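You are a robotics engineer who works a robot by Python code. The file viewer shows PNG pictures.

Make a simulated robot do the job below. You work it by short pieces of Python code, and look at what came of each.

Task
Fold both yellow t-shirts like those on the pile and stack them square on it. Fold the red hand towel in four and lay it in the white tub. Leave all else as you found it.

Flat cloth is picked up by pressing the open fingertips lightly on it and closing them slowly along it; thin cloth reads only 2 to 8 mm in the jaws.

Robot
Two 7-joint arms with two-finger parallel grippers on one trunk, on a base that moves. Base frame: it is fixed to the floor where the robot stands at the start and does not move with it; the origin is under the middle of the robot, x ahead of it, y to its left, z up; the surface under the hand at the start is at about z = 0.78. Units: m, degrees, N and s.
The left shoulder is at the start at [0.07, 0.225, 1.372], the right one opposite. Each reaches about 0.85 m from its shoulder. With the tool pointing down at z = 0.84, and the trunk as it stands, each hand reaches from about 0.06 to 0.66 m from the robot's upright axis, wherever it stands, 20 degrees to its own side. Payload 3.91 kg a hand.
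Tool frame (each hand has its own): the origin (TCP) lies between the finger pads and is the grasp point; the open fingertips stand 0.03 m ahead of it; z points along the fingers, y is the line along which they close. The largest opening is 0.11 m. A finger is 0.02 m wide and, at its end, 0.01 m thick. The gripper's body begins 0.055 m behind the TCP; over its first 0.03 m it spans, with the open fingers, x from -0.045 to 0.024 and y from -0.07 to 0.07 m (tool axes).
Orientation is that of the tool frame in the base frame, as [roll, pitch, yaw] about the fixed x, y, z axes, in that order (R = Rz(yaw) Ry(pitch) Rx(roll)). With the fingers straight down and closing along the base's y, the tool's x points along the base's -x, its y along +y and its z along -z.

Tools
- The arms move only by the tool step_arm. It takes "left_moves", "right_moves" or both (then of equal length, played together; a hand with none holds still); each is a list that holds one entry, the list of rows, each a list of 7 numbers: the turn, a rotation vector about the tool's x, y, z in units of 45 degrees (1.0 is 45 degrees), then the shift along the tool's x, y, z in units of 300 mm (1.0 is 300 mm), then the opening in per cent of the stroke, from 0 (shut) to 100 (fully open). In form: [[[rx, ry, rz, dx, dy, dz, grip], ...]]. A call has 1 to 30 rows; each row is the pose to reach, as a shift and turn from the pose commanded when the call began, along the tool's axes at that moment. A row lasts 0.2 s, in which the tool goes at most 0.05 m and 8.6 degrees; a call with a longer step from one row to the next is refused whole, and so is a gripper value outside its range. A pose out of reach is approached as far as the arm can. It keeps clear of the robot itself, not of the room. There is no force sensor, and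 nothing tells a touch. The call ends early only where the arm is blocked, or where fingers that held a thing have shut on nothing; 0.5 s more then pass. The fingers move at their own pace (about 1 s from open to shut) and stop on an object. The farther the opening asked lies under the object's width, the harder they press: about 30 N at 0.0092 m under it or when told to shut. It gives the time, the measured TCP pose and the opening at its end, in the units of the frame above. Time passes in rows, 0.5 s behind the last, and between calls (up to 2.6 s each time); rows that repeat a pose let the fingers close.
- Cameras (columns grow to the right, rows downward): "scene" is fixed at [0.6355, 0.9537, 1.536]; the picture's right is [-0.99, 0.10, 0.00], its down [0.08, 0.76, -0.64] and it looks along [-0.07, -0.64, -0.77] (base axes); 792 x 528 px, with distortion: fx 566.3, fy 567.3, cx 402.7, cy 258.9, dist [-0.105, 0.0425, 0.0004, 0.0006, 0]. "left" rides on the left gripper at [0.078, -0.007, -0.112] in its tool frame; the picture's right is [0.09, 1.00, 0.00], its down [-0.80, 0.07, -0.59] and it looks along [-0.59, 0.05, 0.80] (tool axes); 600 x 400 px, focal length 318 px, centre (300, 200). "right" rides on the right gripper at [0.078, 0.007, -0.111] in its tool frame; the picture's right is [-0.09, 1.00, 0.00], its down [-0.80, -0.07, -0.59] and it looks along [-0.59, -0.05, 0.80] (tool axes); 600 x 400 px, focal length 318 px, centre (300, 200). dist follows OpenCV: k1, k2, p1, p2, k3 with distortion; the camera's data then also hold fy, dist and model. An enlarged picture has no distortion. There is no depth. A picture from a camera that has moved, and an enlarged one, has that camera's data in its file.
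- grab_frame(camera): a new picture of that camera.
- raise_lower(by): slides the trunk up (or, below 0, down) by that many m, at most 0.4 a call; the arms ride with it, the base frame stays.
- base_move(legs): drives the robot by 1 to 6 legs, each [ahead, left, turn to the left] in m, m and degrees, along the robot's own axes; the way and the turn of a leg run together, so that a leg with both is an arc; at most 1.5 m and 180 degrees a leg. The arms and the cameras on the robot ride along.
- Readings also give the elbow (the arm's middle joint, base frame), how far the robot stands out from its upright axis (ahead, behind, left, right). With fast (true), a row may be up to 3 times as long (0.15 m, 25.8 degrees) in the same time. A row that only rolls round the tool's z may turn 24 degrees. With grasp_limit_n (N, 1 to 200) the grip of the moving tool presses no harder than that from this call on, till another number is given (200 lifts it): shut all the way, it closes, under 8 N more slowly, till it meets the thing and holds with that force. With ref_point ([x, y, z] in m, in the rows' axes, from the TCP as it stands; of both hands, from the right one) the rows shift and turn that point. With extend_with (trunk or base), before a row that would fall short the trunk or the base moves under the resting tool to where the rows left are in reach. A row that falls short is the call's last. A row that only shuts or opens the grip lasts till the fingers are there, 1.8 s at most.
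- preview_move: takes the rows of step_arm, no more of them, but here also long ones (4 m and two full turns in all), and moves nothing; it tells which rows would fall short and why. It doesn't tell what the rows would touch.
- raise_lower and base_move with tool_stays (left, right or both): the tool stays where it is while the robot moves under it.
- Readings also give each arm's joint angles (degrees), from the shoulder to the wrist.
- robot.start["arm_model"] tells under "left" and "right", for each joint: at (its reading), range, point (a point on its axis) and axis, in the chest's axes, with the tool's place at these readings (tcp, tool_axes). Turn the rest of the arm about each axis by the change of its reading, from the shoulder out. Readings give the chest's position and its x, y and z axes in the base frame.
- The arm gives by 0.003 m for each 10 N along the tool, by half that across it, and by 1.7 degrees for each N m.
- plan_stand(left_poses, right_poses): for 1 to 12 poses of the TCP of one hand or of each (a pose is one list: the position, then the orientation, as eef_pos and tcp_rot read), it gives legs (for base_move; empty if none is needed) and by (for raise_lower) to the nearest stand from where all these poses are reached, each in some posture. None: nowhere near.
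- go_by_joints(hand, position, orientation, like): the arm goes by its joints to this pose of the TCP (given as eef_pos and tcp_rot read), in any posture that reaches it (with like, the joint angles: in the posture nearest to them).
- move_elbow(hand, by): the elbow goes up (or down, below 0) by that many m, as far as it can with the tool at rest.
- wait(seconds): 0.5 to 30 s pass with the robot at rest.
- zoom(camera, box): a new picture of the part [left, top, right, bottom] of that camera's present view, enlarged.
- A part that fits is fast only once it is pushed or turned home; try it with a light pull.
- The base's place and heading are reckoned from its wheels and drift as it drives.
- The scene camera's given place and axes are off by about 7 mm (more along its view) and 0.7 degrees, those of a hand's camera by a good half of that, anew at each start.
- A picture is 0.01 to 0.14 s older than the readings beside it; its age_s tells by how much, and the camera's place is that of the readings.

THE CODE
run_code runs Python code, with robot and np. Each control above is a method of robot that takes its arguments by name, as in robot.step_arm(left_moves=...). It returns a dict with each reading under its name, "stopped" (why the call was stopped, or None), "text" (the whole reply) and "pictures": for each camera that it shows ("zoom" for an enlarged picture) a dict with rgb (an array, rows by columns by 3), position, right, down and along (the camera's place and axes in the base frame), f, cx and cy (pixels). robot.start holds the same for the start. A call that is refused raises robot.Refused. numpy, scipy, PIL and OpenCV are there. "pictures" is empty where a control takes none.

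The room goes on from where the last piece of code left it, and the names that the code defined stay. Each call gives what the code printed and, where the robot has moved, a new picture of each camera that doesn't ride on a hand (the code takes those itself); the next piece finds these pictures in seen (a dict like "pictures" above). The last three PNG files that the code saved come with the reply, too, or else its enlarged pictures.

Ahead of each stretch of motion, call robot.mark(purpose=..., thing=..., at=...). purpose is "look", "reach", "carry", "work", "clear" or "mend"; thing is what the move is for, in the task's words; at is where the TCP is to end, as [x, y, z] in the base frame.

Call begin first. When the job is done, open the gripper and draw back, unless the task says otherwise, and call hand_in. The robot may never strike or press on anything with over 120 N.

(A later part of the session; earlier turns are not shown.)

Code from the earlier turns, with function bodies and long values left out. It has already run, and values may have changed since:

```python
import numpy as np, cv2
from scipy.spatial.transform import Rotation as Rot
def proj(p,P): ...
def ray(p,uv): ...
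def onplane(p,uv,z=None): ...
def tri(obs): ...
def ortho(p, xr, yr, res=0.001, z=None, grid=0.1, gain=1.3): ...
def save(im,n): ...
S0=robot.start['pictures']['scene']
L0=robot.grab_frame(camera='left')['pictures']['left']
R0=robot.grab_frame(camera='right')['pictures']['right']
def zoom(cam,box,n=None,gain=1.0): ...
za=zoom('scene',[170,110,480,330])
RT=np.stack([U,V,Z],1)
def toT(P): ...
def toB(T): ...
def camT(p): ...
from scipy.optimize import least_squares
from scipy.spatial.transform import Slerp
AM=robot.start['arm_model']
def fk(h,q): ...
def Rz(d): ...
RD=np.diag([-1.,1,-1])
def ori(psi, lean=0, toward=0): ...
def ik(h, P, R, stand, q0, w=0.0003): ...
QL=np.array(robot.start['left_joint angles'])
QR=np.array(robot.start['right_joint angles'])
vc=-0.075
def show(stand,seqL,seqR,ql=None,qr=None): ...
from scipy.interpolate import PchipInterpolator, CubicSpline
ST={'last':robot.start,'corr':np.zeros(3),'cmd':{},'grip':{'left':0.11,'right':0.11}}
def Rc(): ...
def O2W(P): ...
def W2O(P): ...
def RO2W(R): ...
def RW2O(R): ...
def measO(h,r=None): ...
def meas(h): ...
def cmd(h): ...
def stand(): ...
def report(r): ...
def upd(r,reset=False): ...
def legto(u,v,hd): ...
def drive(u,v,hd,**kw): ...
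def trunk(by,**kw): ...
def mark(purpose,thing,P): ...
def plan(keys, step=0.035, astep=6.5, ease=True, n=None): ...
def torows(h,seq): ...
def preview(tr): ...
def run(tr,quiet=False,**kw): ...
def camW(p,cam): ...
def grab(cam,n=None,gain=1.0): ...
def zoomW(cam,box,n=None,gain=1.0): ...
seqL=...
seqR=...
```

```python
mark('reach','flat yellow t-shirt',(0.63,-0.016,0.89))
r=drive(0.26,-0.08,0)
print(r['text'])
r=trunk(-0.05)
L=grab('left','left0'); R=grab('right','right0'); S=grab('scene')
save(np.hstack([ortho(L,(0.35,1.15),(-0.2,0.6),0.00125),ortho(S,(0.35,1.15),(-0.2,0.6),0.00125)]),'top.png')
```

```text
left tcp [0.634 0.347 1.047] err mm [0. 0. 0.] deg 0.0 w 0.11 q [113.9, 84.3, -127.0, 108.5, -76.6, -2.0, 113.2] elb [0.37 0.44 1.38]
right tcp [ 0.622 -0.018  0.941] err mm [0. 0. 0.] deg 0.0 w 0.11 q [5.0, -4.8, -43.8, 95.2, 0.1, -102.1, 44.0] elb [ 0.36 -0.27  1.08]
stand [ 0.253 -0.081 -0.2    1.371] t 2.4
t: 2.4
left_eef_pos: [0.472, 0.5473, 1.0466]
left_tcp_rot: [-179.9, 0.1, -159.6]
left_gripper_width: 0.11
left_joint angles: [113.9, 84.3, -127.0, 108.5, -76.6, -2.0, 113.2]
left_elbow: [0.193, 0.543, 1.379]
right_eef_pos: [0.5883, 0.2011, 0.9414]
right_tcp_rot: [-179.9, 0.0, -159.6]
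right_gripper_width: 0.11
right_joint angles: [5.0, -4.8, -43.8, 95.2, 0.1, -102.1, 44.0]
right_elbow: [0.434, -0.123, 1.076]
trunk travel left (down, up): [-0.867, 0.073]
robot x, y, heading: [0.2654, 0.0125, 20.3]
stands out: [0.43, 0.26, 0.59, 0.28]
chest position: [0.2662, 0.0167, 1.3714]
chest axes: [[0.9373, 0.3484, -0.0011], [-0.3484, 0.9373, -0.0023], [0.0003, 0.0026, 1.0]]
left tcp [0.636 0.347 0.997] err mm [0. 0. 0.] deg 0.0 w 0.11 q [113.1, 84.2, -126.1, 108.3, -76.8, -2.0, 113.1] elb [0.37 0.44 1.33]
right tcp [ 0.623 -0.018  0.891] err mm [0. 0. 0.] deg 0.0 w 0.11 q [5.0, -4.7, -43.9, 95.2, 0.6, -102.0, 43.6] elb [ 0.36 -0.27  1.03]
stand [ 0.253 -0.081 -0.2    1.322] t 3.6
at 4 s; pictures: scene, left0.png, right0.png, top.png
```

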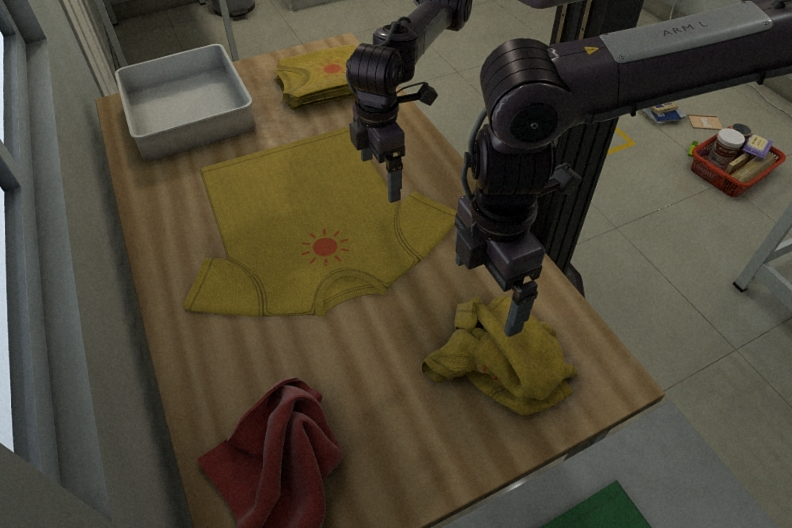

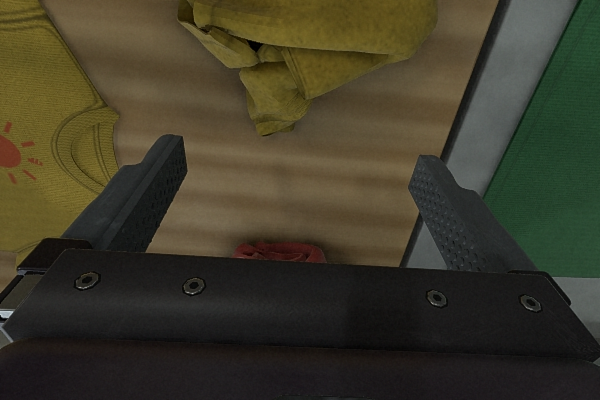

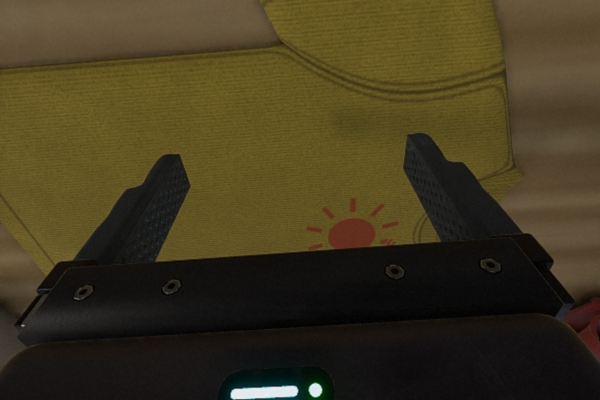

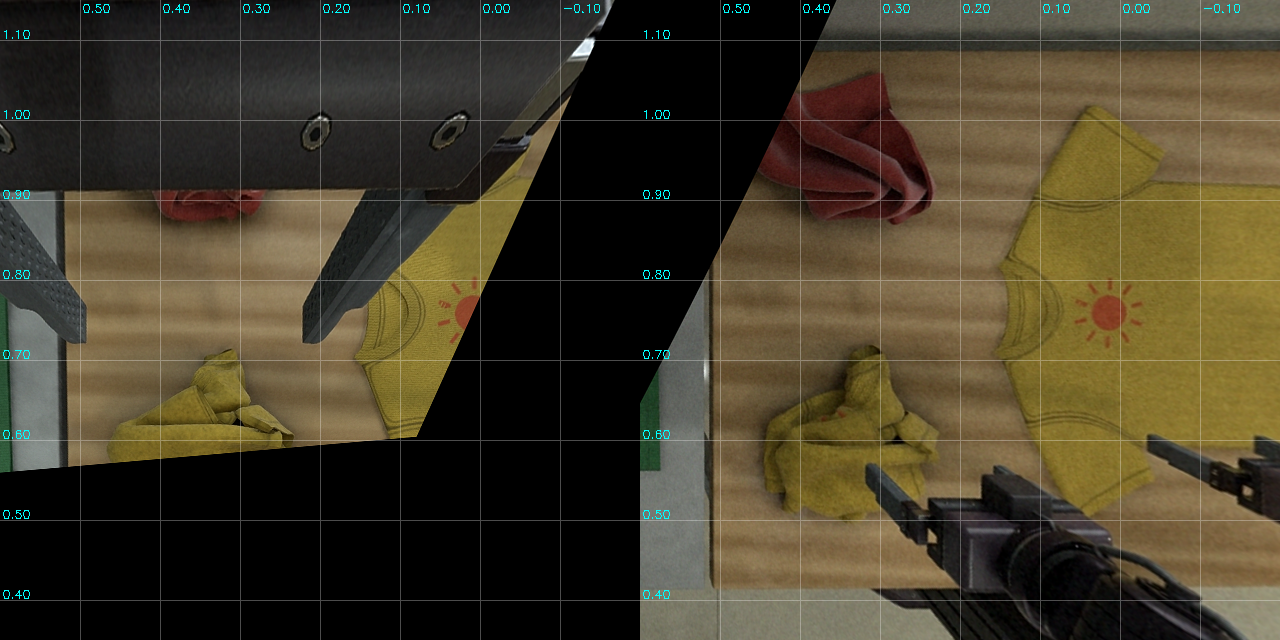

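```python
CR=[L0w:=camW(L0,'left'),L]   # keep views of the crumpled shirt
PL=np.array([0.848,0.124]); PR=np.array([0.836,-0.281])
tr=plan({'left':[((*PL,0.845),ori(-90),0.045)],'right':[((*PR,0.845),ori(90),0.045)]},astep=7.5)
p=preview(tr)
```

```text
16 rows: right hand would fall short: row 6, 7, 8, 9, 10, 11, 12, 13, 14, 15, 16 (row 6: the arm would meet the robot's body; short by 0.025 m and 6.0 degrees; another posture of the arm reaches the last pose; with extend_with the robot looks for a place from which the rows are in reach)
at 4 s; pictures: scene
```

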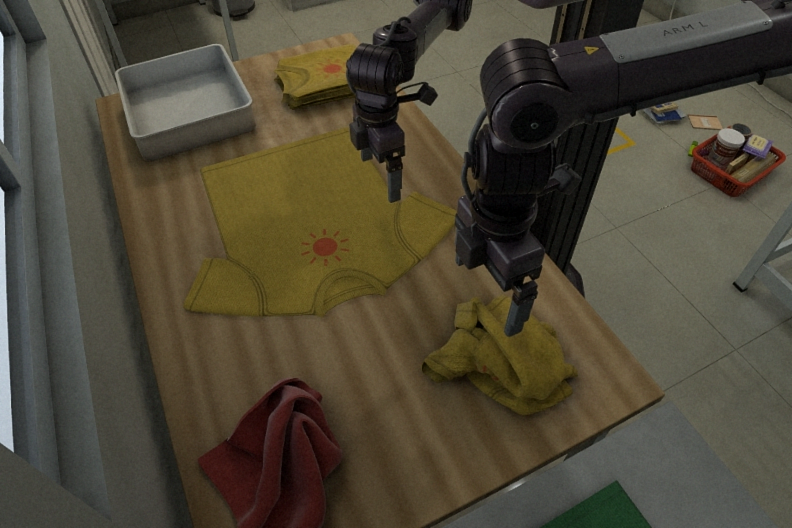

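```python
keysL=[((0.77,0.21,0.92),ori(-45),0.08),((*PL,0.845),ori(-90),0.045)]
for mid in (((0.77,-0.17,0.87),ori(10),0.08),((0.80,-0.21,0.86),ori(10),0.08)):
    tr=plan({'left':keysL,'right':[mid,((*PR,0.845),ori(90),0.045)]},astep=7.5)
    p=preview(tr)
tr=plan({'left':[((*PL,0.845),ori(-90),0.045)],'right':[((*PR,0.845),ori(-90),0.045)]},astep=7.5)
p=preview(tr)
```

```text
22 rows: every row is in reach
23 rows: every row is in reach
16 rows: every row is in reach
at 4 s; pictures: scene
```

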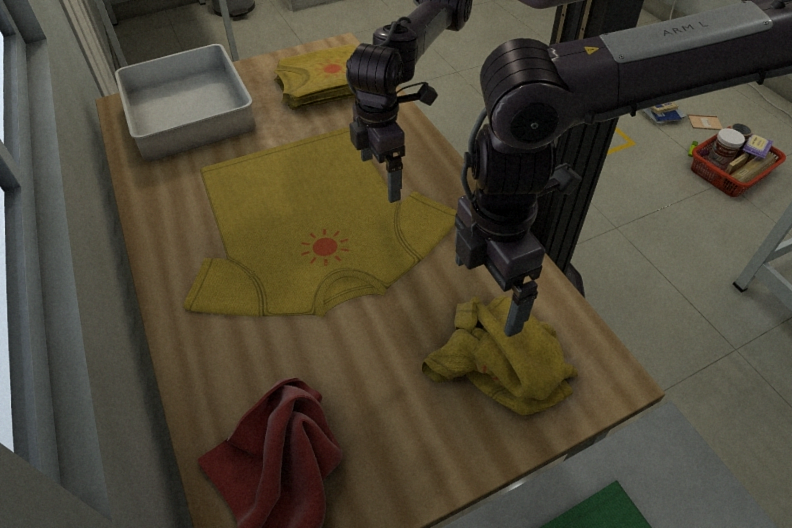

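```python
mid=((0.77,-0.17,0.87),ori(10),0.08)
kl=keysL+[((*PL,0.81),ori(-90),0.0),((0.92,0.124,1.17),ori(-90,45),0),((0.55,0.124,0.81),ori(-90,30),0)]
kr=[mid,((*PR,0.845),ori(90),0.045),((*PR,0.81),ori(90),0.0),((0.92,-0.281,1.17),ori(90,45),0),((0.55,-0.281,0.81),ori(90,30),0)]
preview(plan({'left':kl,'right':kr}))
zt=zoomW('scene',[100,35,290,175],'a',1.6)
```

```text
60 rows: every row is in reach
at 4 s; pictures: scene, a.png
```

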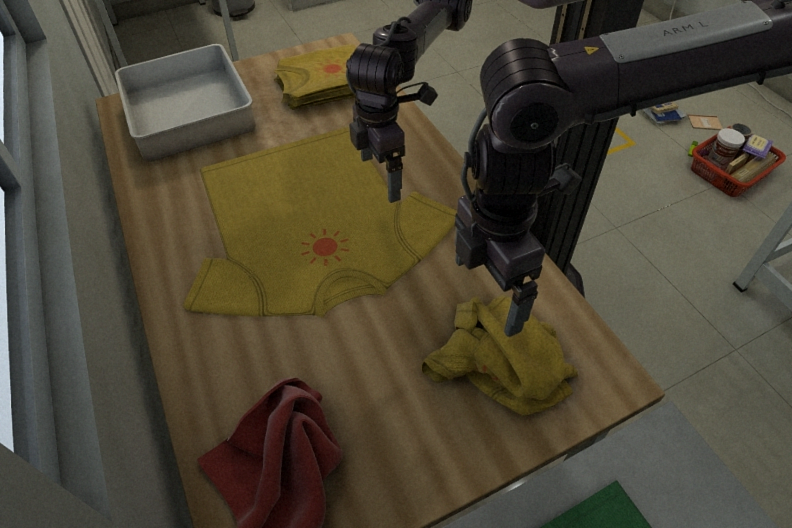

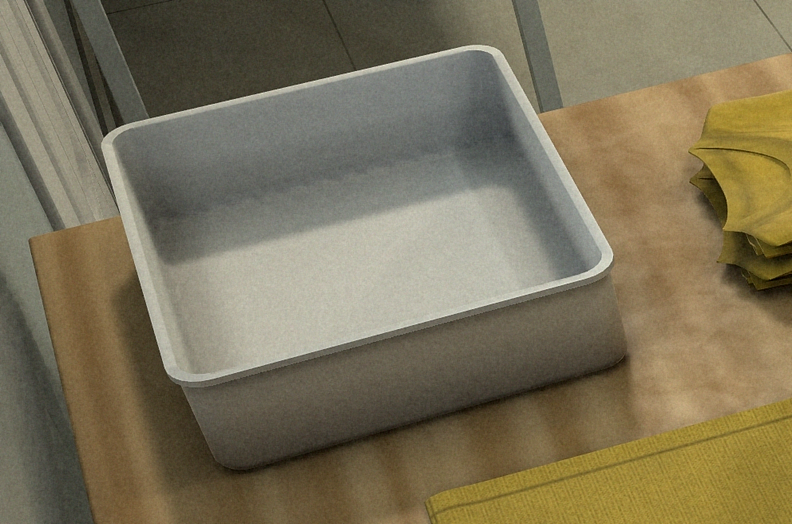

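```python
print(onplane(zt,[[235,471],[622,360]]))
for z in (0.85,0.86,0.87): print(z,onplane(zt,[[195,382],[607,270],[490,45],[105,133]],z).round(3).tolist())
mark('reach','flat yellow t-shirt',(*PL,0.81))
tr=plan({'left':keysL,'right':[mid,((*PR,0.845),ori(90),0.045)]},astep=7.5)
r=run(tr)
L=grab('left','left0',1.3); R=grab('right','right0',1.3); S=grab('scene')
save(np.vstack([np.hstack([ortho(L,(0.72,0.98),(0.0,0.3),0.0006,grid=0.05),ortho(R,(0.72,0.98),(-0.42,-0.12),0.0006,grid=0.05)]),np.hstack([ortho(camT(za),(0.72,0.98),(0.0,0.3),0.0006,grid=0.05),ortho(camT(za),(0.72,0.98),(-0.42,-0.12),0.0006,grid=0.05)])]),'top.png')
```

```text
[[ 1.007 -0.371  0.78 ]
 [ 0.775 -0.373  0.78 ]]
0.85 [[1.007, -0.362, 0.85], [0.773, -0.363, 0.85], [0.77, -0.647, 0.85], [1.015, -0.648, 0.85]]
0.86 [[1.005, -0.347, 0.86], [0.775, -0.348, 0.86], [0.772, -0.627, 0.86], [1.014, -0.629, 0.86]]
0.87 [[1.004, -0.332, 0.87], [0.777, -0.333, 0.87], [0.774, -0.608, 0.87], [1.013, -0.609, 0.87]]
left tcp [0.847 0.123 0.845] err mm [-1.1 -0.5 -0.1] deg 0.1 w 0.0471 q [80.1, 16.7, -123.2, 49.2, -55.4, 14.5, 40.2] elb [0.61 0.21 1.26]
right tcp [ 0.835 -0.281  0.844] err mm [-1.  -0.2 -0.6] deg 0.2 w 0.0469 q [35.4, 6.7, -4.7, 50.5, -61.6, -80.8, -28.8] elb [ 0.51 -0.34  1.09]
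stand [ 0.253 -0.081 -0.2    1.322] t 9.9
at 10 s; pictures: scene, left0.png, right0.png, top.png
```

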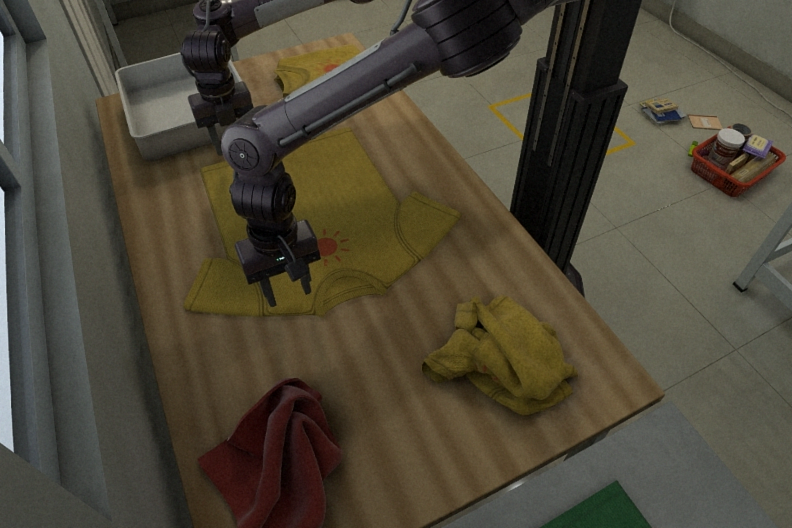

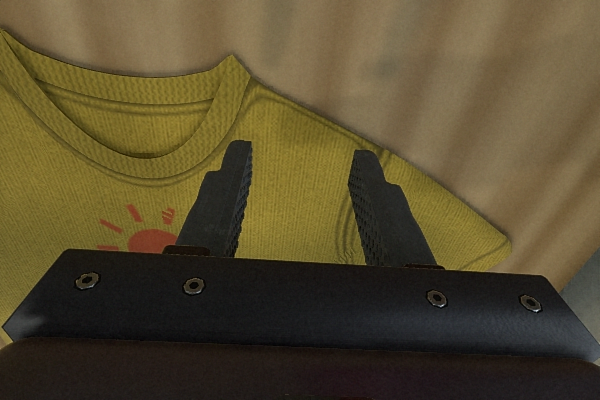

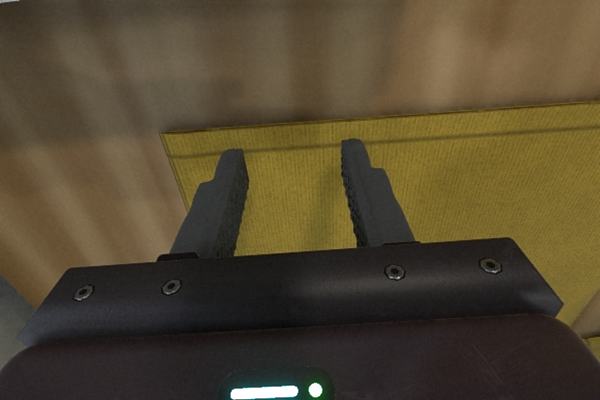

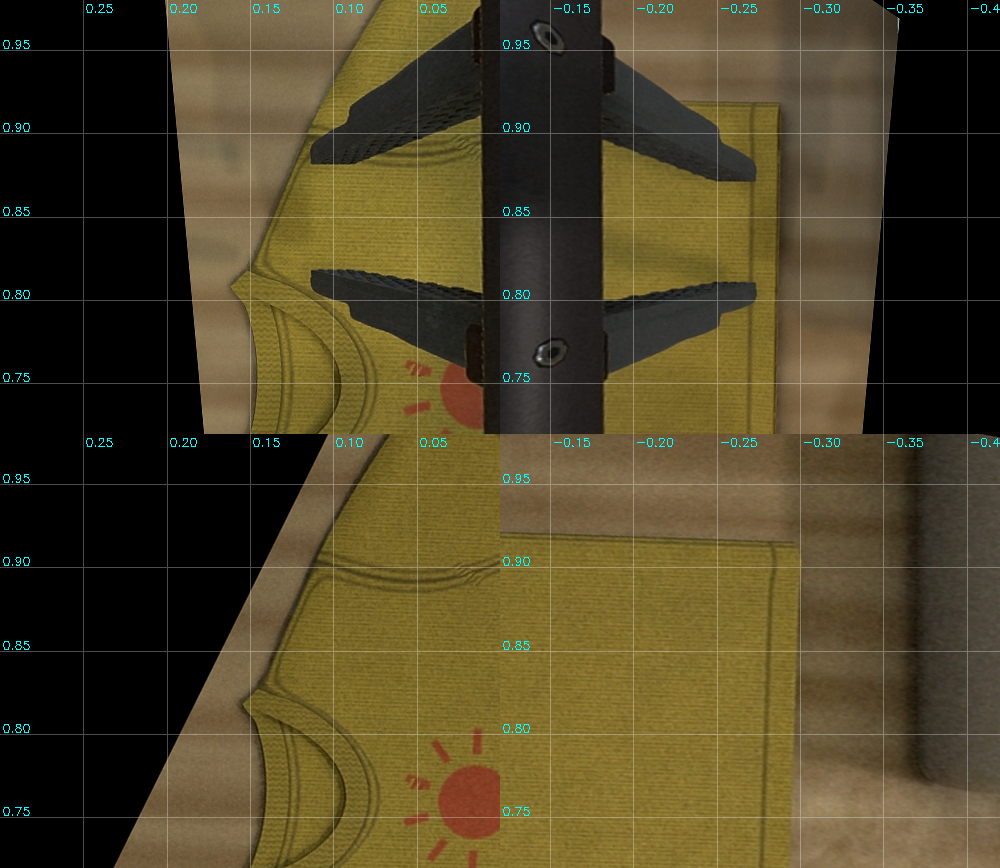

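```python
PL=np.array([0.844,0.121]); PR=np.array([0.836,-0.276])
tr=plan({'left':[((*PL,0.810),ori(-90),0.045)],'right':[((*PR,0.810),ori(90),0.045)]},n=4)
r=run(tr)
L1=grab('left','left0',1.3); R1=grab('right','right0',1.3)
zoomW('scene',[240,270,340,336],'a',1.6);
```

```text
left tcp [0.843 0.12  0.812] err mm [-0.8 -1.4  2.3] deg 0.2 w 0.0442 q [75.2, 12.9, -124.1, 41.7, -53.0, 15.9, 38.8] elb [0.61 0.19 1.24]
right tcp [ 0.835 -0.277  0.813] err mm [-0.6 -1.2  2.6] deg 0.2 w 0.0432 q [36.1, 8.3, -12.0, 45.4, -53.5, -72.9, -32.8] elb [ 0.51 -0.35  1.09]
stand [ 0.253 -0.081 -0.2    1.322] t 11.4
at 11 s; pictures: scene, left0.png, right0.png, a.png
```

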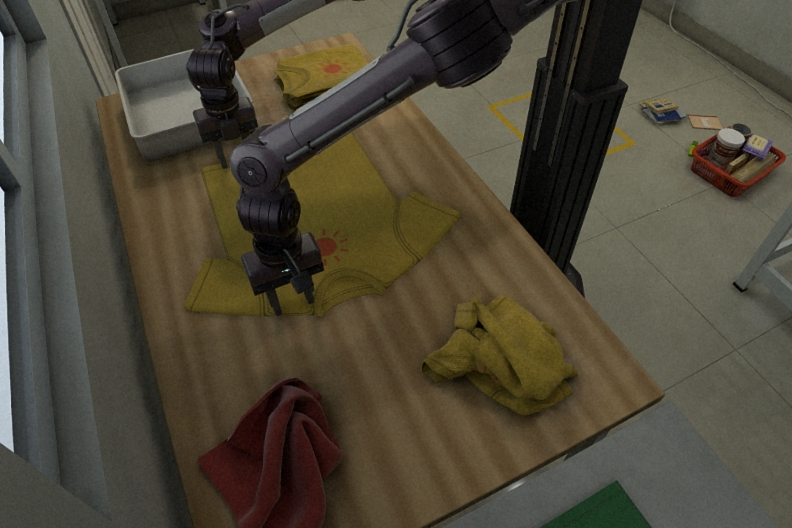

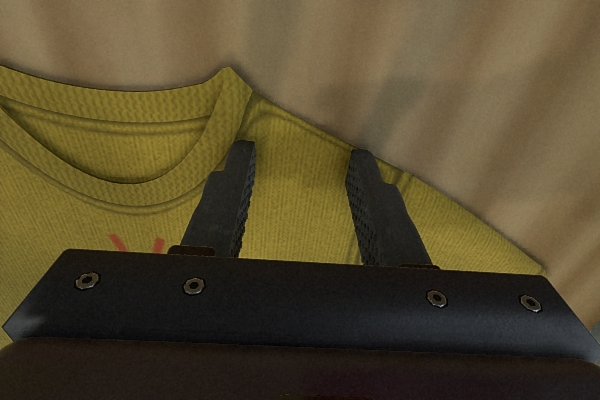

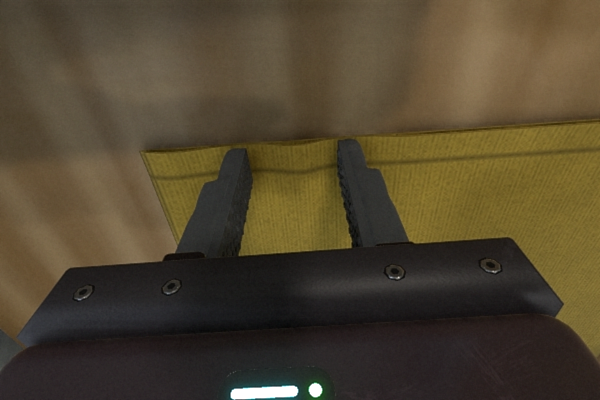

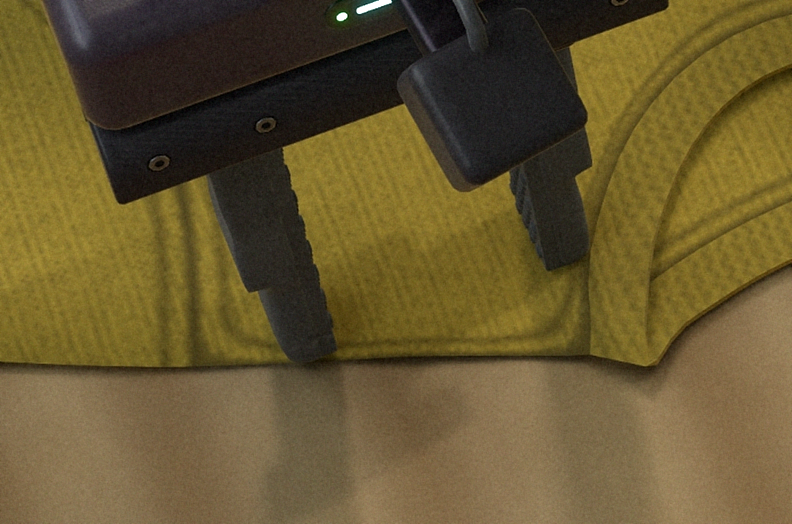

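```python
def closing(hands,dz=0.0,shift=None,step=0.005):
    tr={}
    n=int(np.ceil((max(ST['grip'][h] for h in hands)-0.013)/step))
    for h in hands:
        P,R=cmd(h); g0=ST['grip'][h]; s=np.zeros(3) if not shift or h not in shift else np.array(shift[h])
        seq=[]
        for i in range(1,n+1):
            f=max(0,i-1)/(n+1)
            seq.append((P+s*f+[0,0,dz*f],R,g0+(0.013-g0)*i/n))
        seq+= [(P+s*n/(n+1)+[0,0,dz*n/(n+1)],R,0.0),(P+s+[0,0,dz],R,0.0),(P+s+[0,0,dz],R,0.0)]
        tr[h]=seq
    return tr
mark('reach','flat yellow t-shirt',(*PL,0.81))
r=run(closing(['left','right']))
L1=grab('left',None,1.3); R1=grab('right',None,1.3)
a=zoomW('left',[200,70,410,210]); b=zoomW('right',[200,70,410,210])
save(np.clip(np.hstack([a['rgb'],b['rgb']])*1.5,0,255).astype(np.uint8),'a.png')
```

```text
left tcp [0.843 0.119 0.812] err mm [-1.  -1.6  2.4] deg 0.2 w 0.0047 q [75.3, 13.0, -124.0, 41.9, -53.2, 15.6, 39.0] elb [0.61 0.19 1.24]
right tcp [ 0.836 -0.277  0.813] err mm [ 0.1 -0.8  2.6] deg 0.5 w 0.0041 q [36.0, 8.3, -12.2, 45.8, -53.3, -72.8, -32.5] elb [ 0.51 -0.35  1.09]
stand [ 0.253 -0.081 -0.2    1.322] t 29.8
at 30 s; pictures: scene, a.png
```

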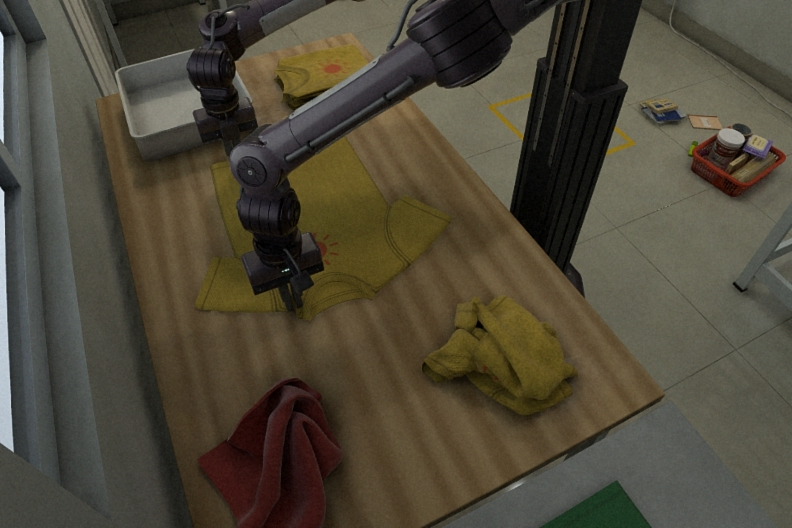

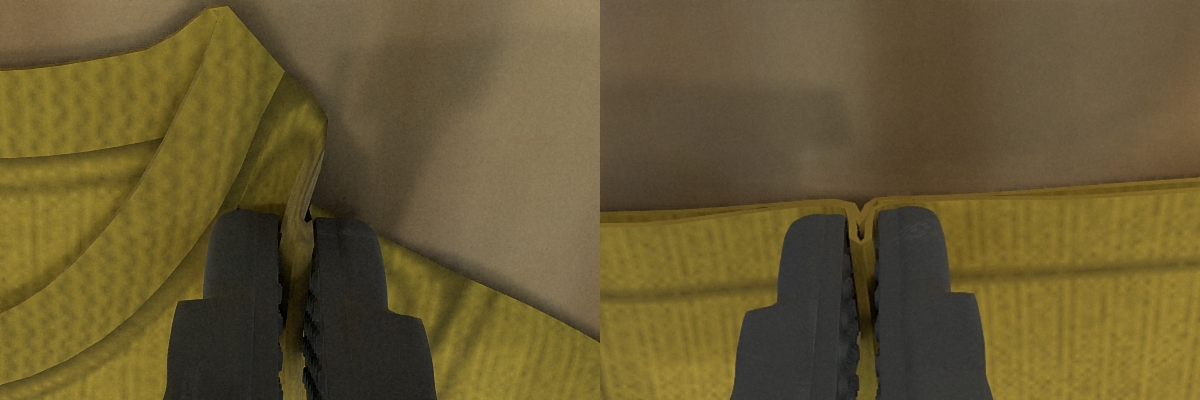

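```python
def tip(P,R,g=0.0): return (np.array(P,float)-0.03*R[:,2],R,g)
vl,vr=0.121,-0.276
kl=[tip((0.85,vl,0.92),ori(-90,10)),tip((0.92,vl,1.125),ori(-90,40))]
kr=[tip((0.845,vr,0.92),ori(90,10)),tip((0.92,vr,1.125),ori(90,40))]
tr=plan({'left':kl,'right':kr},step=0.03)
p=preview(tr)
if 'every row' in p['text']:
    mark('work','flat yellow t-shirt',kl[-1][0])
    r=run(tr)
    L1=grab('left','left0',1.3); R1=grab('right','right0',1.3)
    zoomW('scene',[60,60,420,330],'a',1.6)
```

```text
15 rows: every row is in reach
left tcp [0.899 0.121 1.148] err mm [-1.9 -0.4  0.4] deg 0.1 w 0.0043 q [111.3, 43.8, -111.5, 97.5, -57.0, -17.8, 51.2] elb [0.54 0.34 1.4 ]
right tcp [ 0.899 -0.276  1.148] err mm [-1.3 -0.1 -0.3] deg 0.2 w 0.004 q [36.9, -4.1, 9.9, 95.4, -65.9, -93.7, -34.3] elb [ 0.52 -0.29  1.09]
stand [ 0.253 -0.081 -0.2    1.321] t 33.3
at 35 s; pictures: scene, left0.png, right0.png, a.png
```

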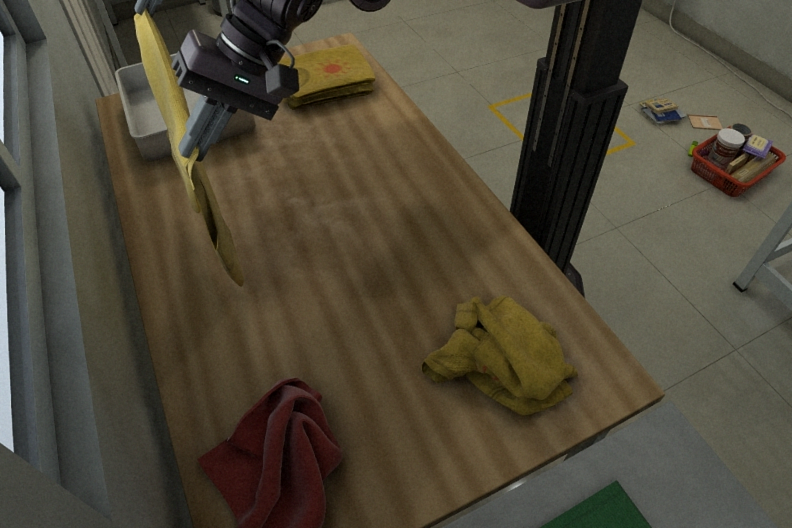

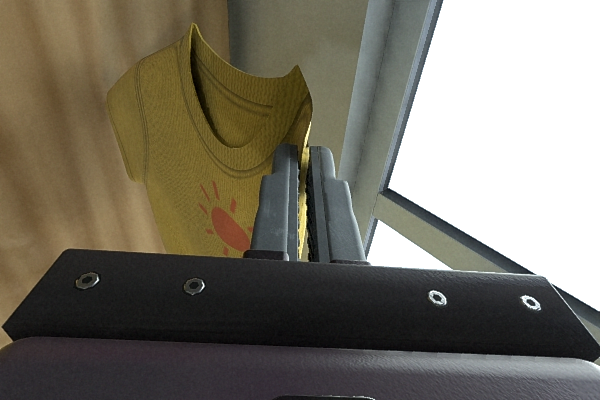

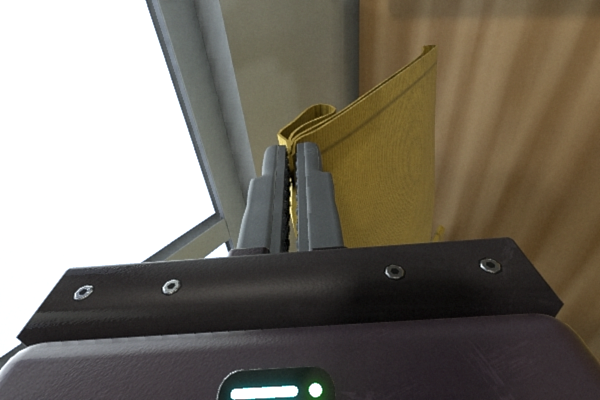

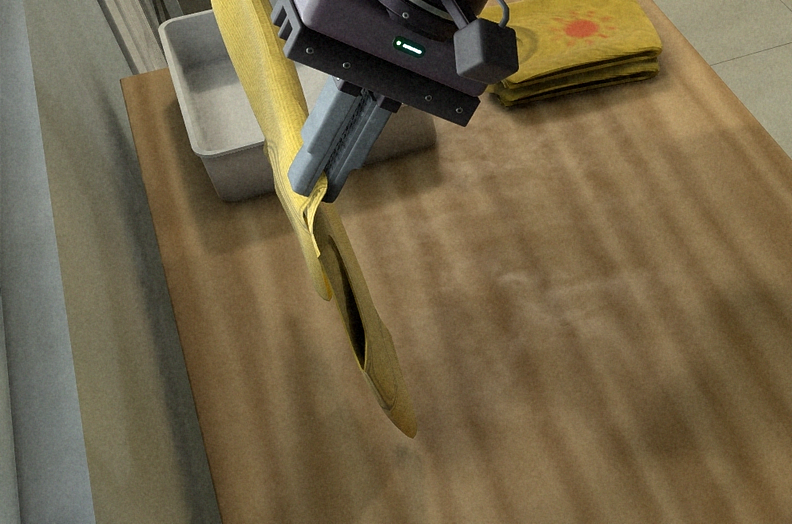

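```python
def both(pts,vl,vr,g=0.0):
    return {'left':[tip((u,vl,z),ori(-90,a),g) for u,z,a in pts],'right':[tip((u,vr,z),ori(90,a),g) for u,z,a in pts]}
k=both([(0.885,1.09,40),(0.73,0.95,38),(0.60,0.825,33),(0.555,0.793,30)],vl,vr)
tr=plan(k,step=0.025)
p=preview(tr)
if 'every row' in p['text']:
    mark('work','flat yellow t-shirt',k['left'][-1][0])
    r=run(tr)
    L1=grab('left','left0',1.3); R1=grab('right','right0',1.3); S=grab('scene')
    save(ortho(S,(0.4,1.1),(-0.45,0.3),0.001),'top.png')
```

```text
25 rows: every row is in reach
left tcp [0.539 0.119 0.819] err mm [-1.1 -1.5  0.1] deg 0.2 w 0.0043 q [43.9, 61.2, -123.0, 121.3, 29.1, -57.1, -9.3] elb [0.43 0.4  1.2 ]
right tcp [ 0.539 -0.277  0.819] err mm [-0.8 -0.9 -0.2] deg 0.3 w 0.004 q [-15.5, 57.3, -57.9, 121.3, 27.5, -50.9, -39.7] elb [ 0.29 -0.55  1.15]
stand [ 0.253 -0.081 -0.2    1.321] t 45.1
at 45 s; pictures: scene, left0.png, right0.png, top.png
```

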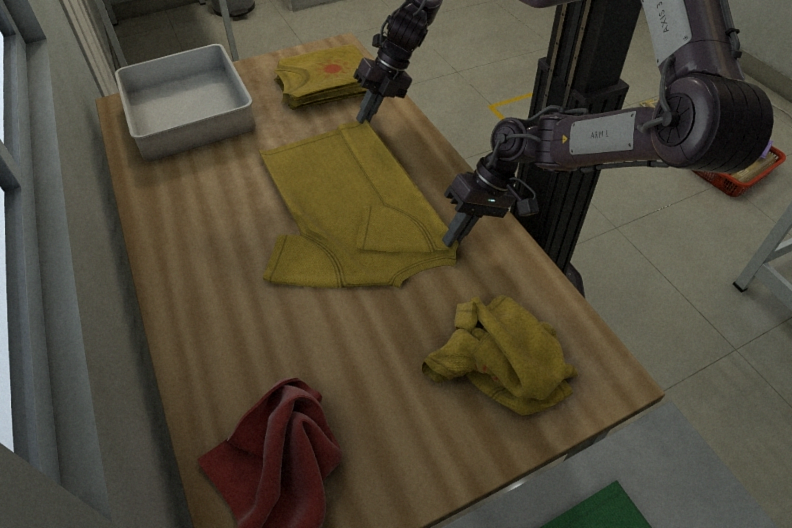

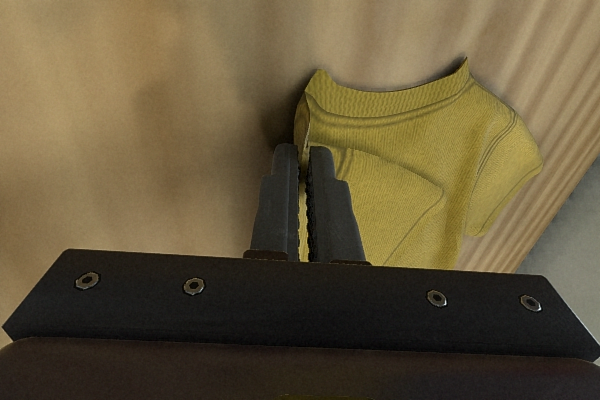

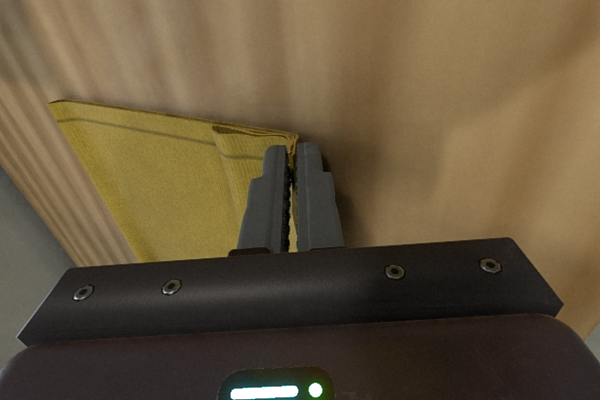

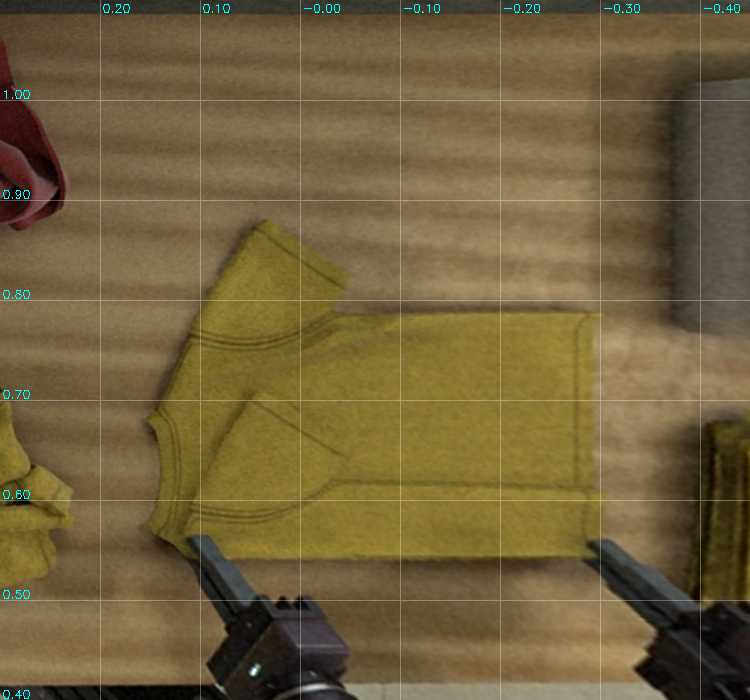

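```python
def cat(*trs):
    return {h:sum([t[h] for t in trs],[]) for h in trs[0]}
def after(tr,keys,**kw):
    # plan a path that starts where tr ends
    old=(dict(ST['cmd']),dict(ST['grip']))
    for h,s in tr.items(): ST['cmd'][h]=(W2O(s[-1][0]),RW2O(s[-1][1])); ST['grip'][h]=s[-1][2]
    try: return cat(tr,plan(keys,**kw))
    finally: ST['cmd'],ST['grip']=old
def opening(hands,g=0.025,dz=0.002):
    tr={}
    for h in hands:
        P,R=cmd(h); tr[h]=[(P+[0,0,dz*f],R,g) for f in (0.33,0.66,1.0)]
    return tr
def back(h,d,g,extra=(0,0,0)):
    P,R=cmd(h); return (P-d*R[:,2]+np.array(extra),R,g)
tr=opening(['left','right'],0.026,0.003)
kl=[back('left',0.04,0.03,(-0.004,0,0)),tip((0.70,0.06,0.86),ori(-90,10),0.035),tip((0.858,0.015,0.82),ori(-90),0.036)]
kr=[back('right',0.04,0.03,(-0.004,0,0)),tip((0.66,-0.275,0.855),ori(90,10),0.035),tip((0.777,-0.272,0.82),ori(90),0.036)]
tr=after(tr,{'left':kl,'right':kr})
p=preview(tr)
if 'every row' in p['text']:
    mark('reach','flat yellow t-shirt, far sleeve and hem corner',kl[-1][0])
    r=run(tr)
    L1=grab('left','left0',1.3); R1=grab('right','right0',1.3); S=grab('scene')
    save(np.hstack([ortho(S,(0.45,0.95),(-0.35,0.2),0.001,z=0.785,grid=0.05),ortho(L1,(0.7,0.95),(-0.07,0.11),0.0005,z=0.785,grid=0.02),ortho(R1,(0.65,0.9),(-0.34,-0.18),0.0005,z=0.785,grid=0.02)[:500]][:3]) if False else np.hstack([x[:500] for x in (ortho(S,(0.45,0.95),(-0.35,0.2),0.001,z=0.785,grid=0.05),ortho(L1,(0.7,0.95),(-0.07,0.11),0.0005,z=0.785,grid=0.02),ortho(R1,(0.65,0.9),(-0.34,-0.18),0.0005,z=0.785,grid=0.02))]),'top.png')
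```

```text
18 rows: every row is in reach
left tcp [0.859 0.013 0.849] err mm [ 1.2 -2.1 -1.1] deg 0.2 w 0.0343 q [68.5, -2.9, -87.4, 18.0, -70.2, -9.9, 18.5] elb [0.6  0.11 1.21]
right tcp [ 0.776 -0.272  0.85 ] err mm [-0.7 -0.3 -0.2] deg 0.3 w 0.037 q [16.5, -1.5, 4.3, 77.1, -43.1, -94.1, -51.0] elb [ 0.43 -0.3   1.04]
stand [ 0.253 -0.081 -0.2    1.321] t 50.5
at 51 s; pictures: scene, left0.png, right0.png, top.png
```

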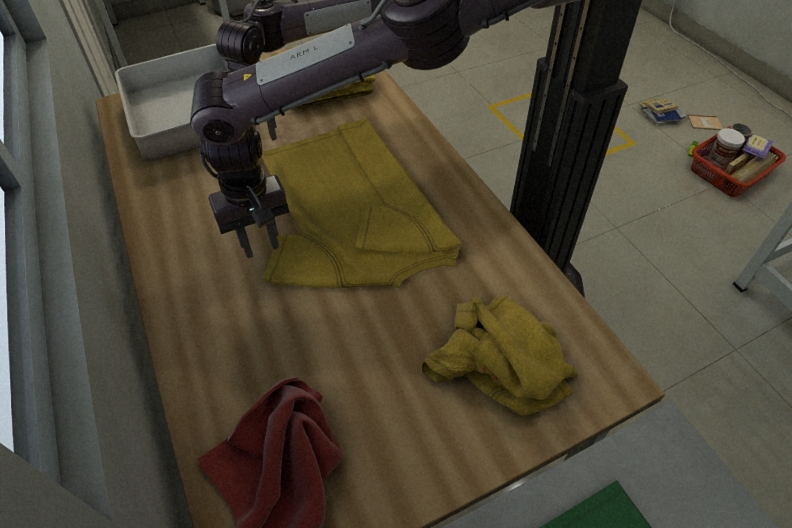

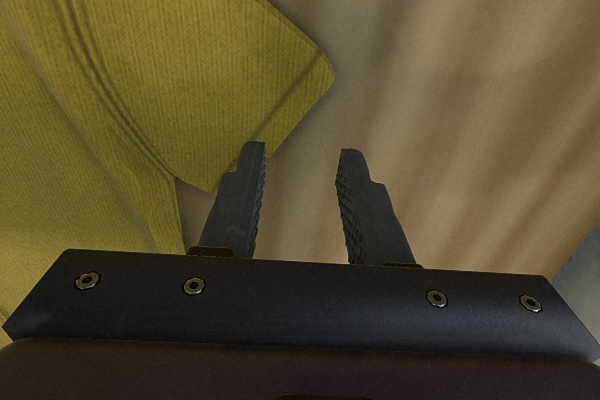

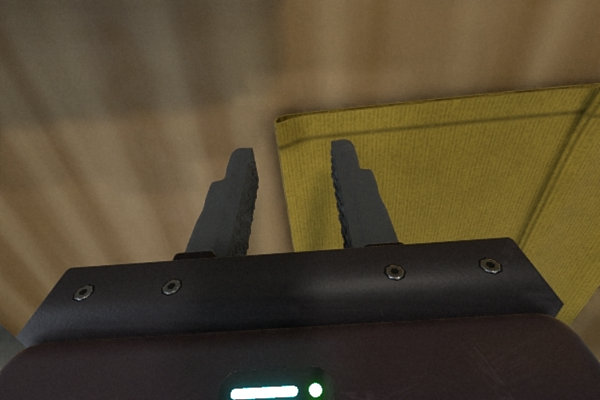

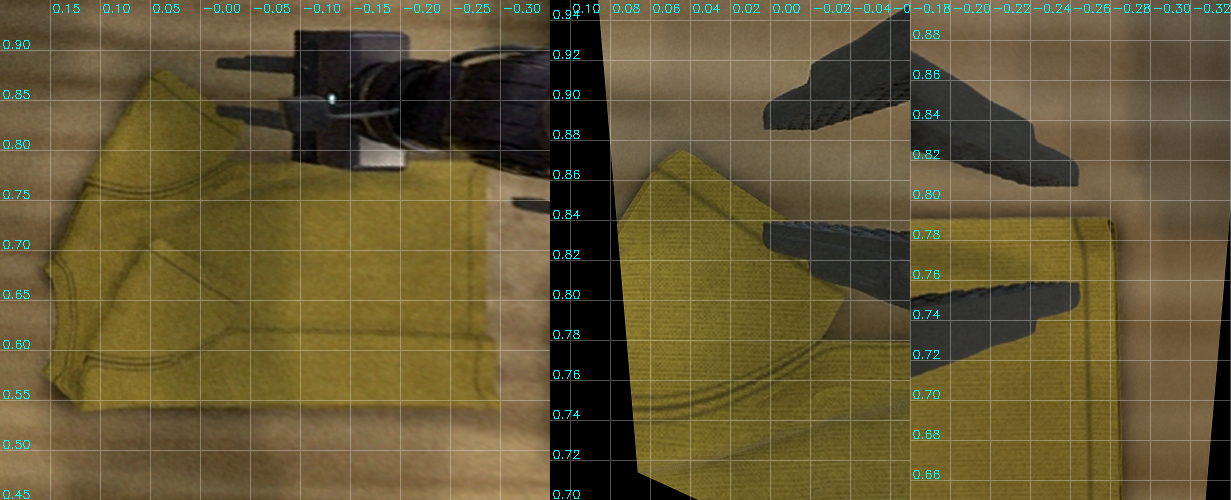

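```python
def pinch(poses,shift=None,n=4,**kw):
    # poses: {hand:(tipP,R,opening)}: come down, then close slowly along the cloth
    tr=plan({h:[tip(*p)] for h,p in poses.items()},n=n)
    m=int(np.ceil((max(p[2] for p in poses.values())-0.013)/0.004))
    for h,(P,R,g0) in poses.items():
        C=tip(P,R)[0]; s=np.array(shift[h]) if shift and h in shift else np.zeros(3)
        tr[h].append((C+[0,0,-0.0003],R,g0))
        for i in range(1,m+4):
            g=g0+(0.013-g0)*i/m if i<=m else 0.0
            f=np.clip((i-0.5)/(m+2),0,1)
            tr[h].append((C+s*f+[0,0,-0.0003+0.0006*f],R,g))
    return tr
def closeups(n='a',gain=1.5,box=(170,60,440,240)):
    a=zoomW('left',box); b=zoomW('right',box)
    save(np.clip(np.hstack([a['rgb'],b['rgb']])*gain,0,255).astype(np.uint8),n+'.png'); return a,b
tr=pinch({'left':((0.860,0.040,0.7805),ori(-90,-2),0.032),'right':((0.773,-0.269,0.7805),ori(90,-2),0.032)},shift={'left':(-0.012,0,0),'right':(-0.012,0,0)})
p=preview(tr)
if 'every row' in p['text']:
    r=run(tr); closeups()
```

```text
13 rows: every row is in reach
left tcp [0.851 0.038 0.812] err mm [ 2.1 -2.   1.3] deg 0.3 w 0.0025 q [73.6, -3.3, -135.6, 28.4, -51.2, 28.6, 48.2] elb [0.61 0.11 1.22]
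right tcp [ 0.763 -0.27   0.812] err mm [ 0.6 -0.8  1.5] deg 0.2 w 0.0026 q [15.8, 0.7, 1.3, 71.9, -41.6, -89.3, -49.8] elb [ 0.42 -0.31  1.04]
stand [ 0.254 -0.081 -0.2    1.322] t 53.9
at 54 s; pictures: scene, a.png
```

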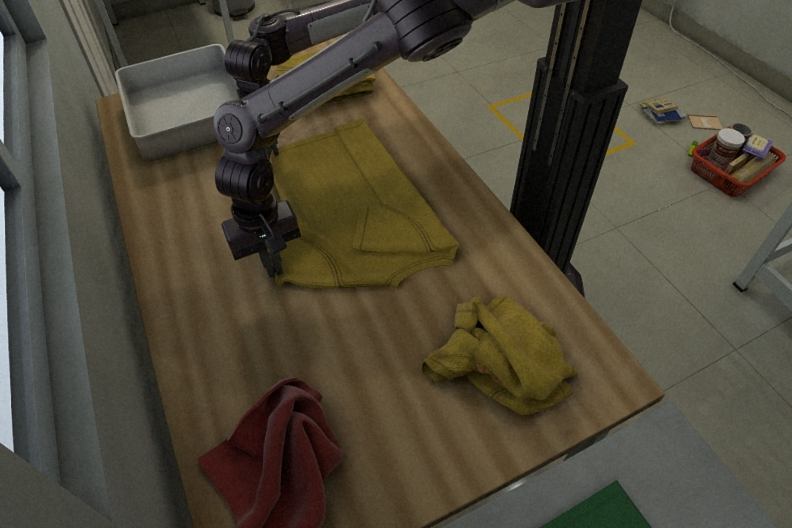

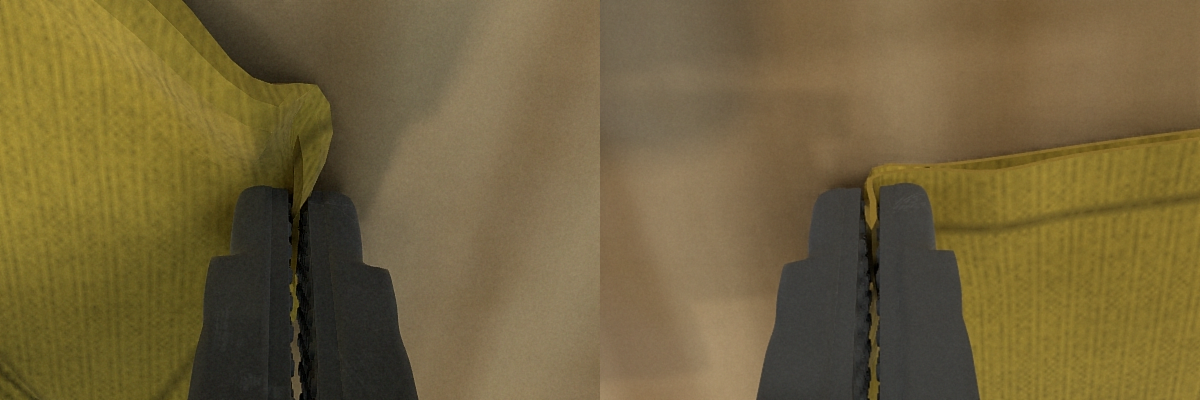

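```python
zs=zoomW('scene',[240,100,480,300])
im=ortho(zs,(0.5,0.9),(-0.33,0.2),0.0005,z=0.784,grid=None).astype(float)
def yellow(im):
    im=im.astype(float); return (im[...,2]<0.36*im[...,0])&(im[...,1]>0.72*im[...,0])&(im[...,0]>35)
m=yellow(cv2.GaussianBlur(im,(0,0),1.5))
for v in (0.09,0.0,-0.1,-0.2,-0.27):
    c=int((0.2-v)/0.0005); rr=np.where(m[:,c])[0]; print(v,0.9-rr.max()*0.0005,0.9-rr.min()*0.0005)
def arc(u0,u1,v0,v1,h,z1,psi,lean,N=6,z0=0.782):
    out=[]
    for i in range(1,N+1):
        a=np.pi*i/N; f=(1-np.cos(a))/2
        out.append(tip((u0+(u1-u0)*f,v0+(v1-v0)*f,z0+(z1-z0)*f+h*np.sin(a)),ori(psi,lean*i/N)))
    return out
kl=arc(0.847,0.587,0.040,0.040,0.092,0.806,-90,32); kr=arc(0.761,0.673,-0.269,-0.269,0.034,0.797,90,32)
tr=plan({'left':kl,'right':kr},step=0.025)
p=preview(tr)
```

```text
0.09 0.547 0.8195
0.0 0.5445 0.837
-0.1 0.5485 0.779
-0.2 0.5489999999999999 0.7815
-0.27 0.548 0.7665
19 rows: every row is in reach
at 54 s; pictures: scene, 067_zoom.png
```

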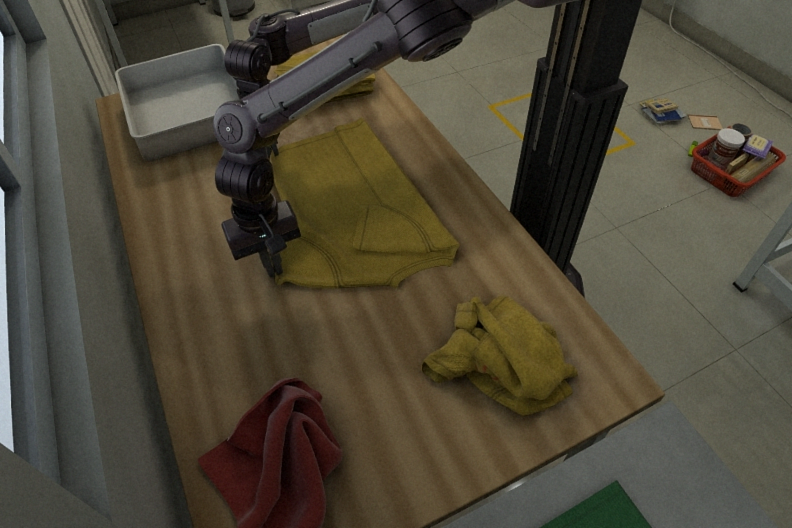

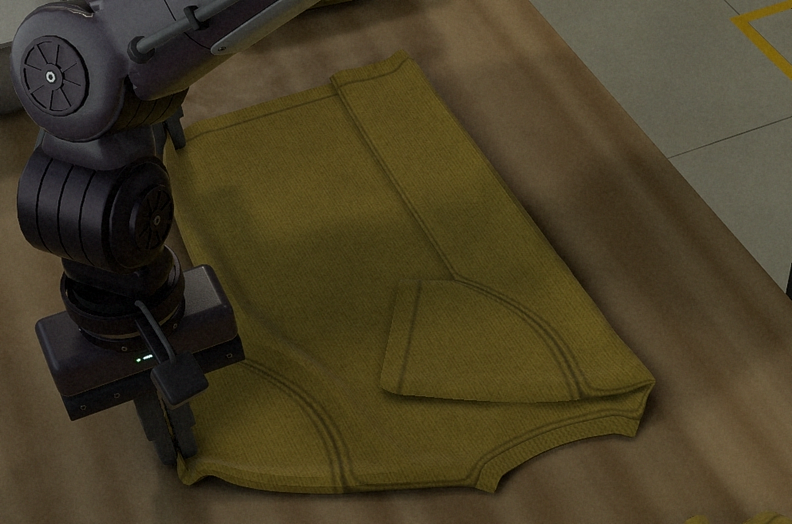

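```python
mark('work','flat yellow t-shirt',kl[-1][0])
r=run(tr)
def topview(n='top',xr=(0.42,0.95),yr=(-0.36,0.24),z=0.786,res=0.0007,grid=0.05):
    c=proj(camT(S0),np.array([[x,y,zz] for x in xr for y in yr for zz in (0.78,0.8)]))
    box=[max(0,c[:,0].min()),max(0,c[:,1].min()),min(792,c[:,0].max()),min(528,c[:,1].max())]
    zs=zoomW('scene',[float(b) for b in box]); save(ortho(zs,xr,yr,res,z=z,grid=grid,gain=1.5),n+'.png'); return zs
zs=topview(); L1=grab('left','left0',1.3); R1=grab('right','right0',1.3)
```

```text
left tcp [0.569 0.039 0.831] err mm [-2.  -1.3 -0.2] deg 0.2 w 0.0024 q [75.4, 25.3, -139.3, 118.0, -32.9, -67.0, 75.3] elb [0.59 0.26 1.24]
right tcp [ 0.657 -0.27   0.822] err mm [-0.3 -0.8 -0.1] deg 0.4 w 0.0025 q [-12.9, 40.0, -35.0, 111.1, 2.8, -53.5, -41.2] elb [ 0.29 -0.49  1.09]
stand [ 0.253 -0.081 -0.2    1.321] t 58.1
at 58 s; pictures: scene, top.png, left0.png, right0.png
```

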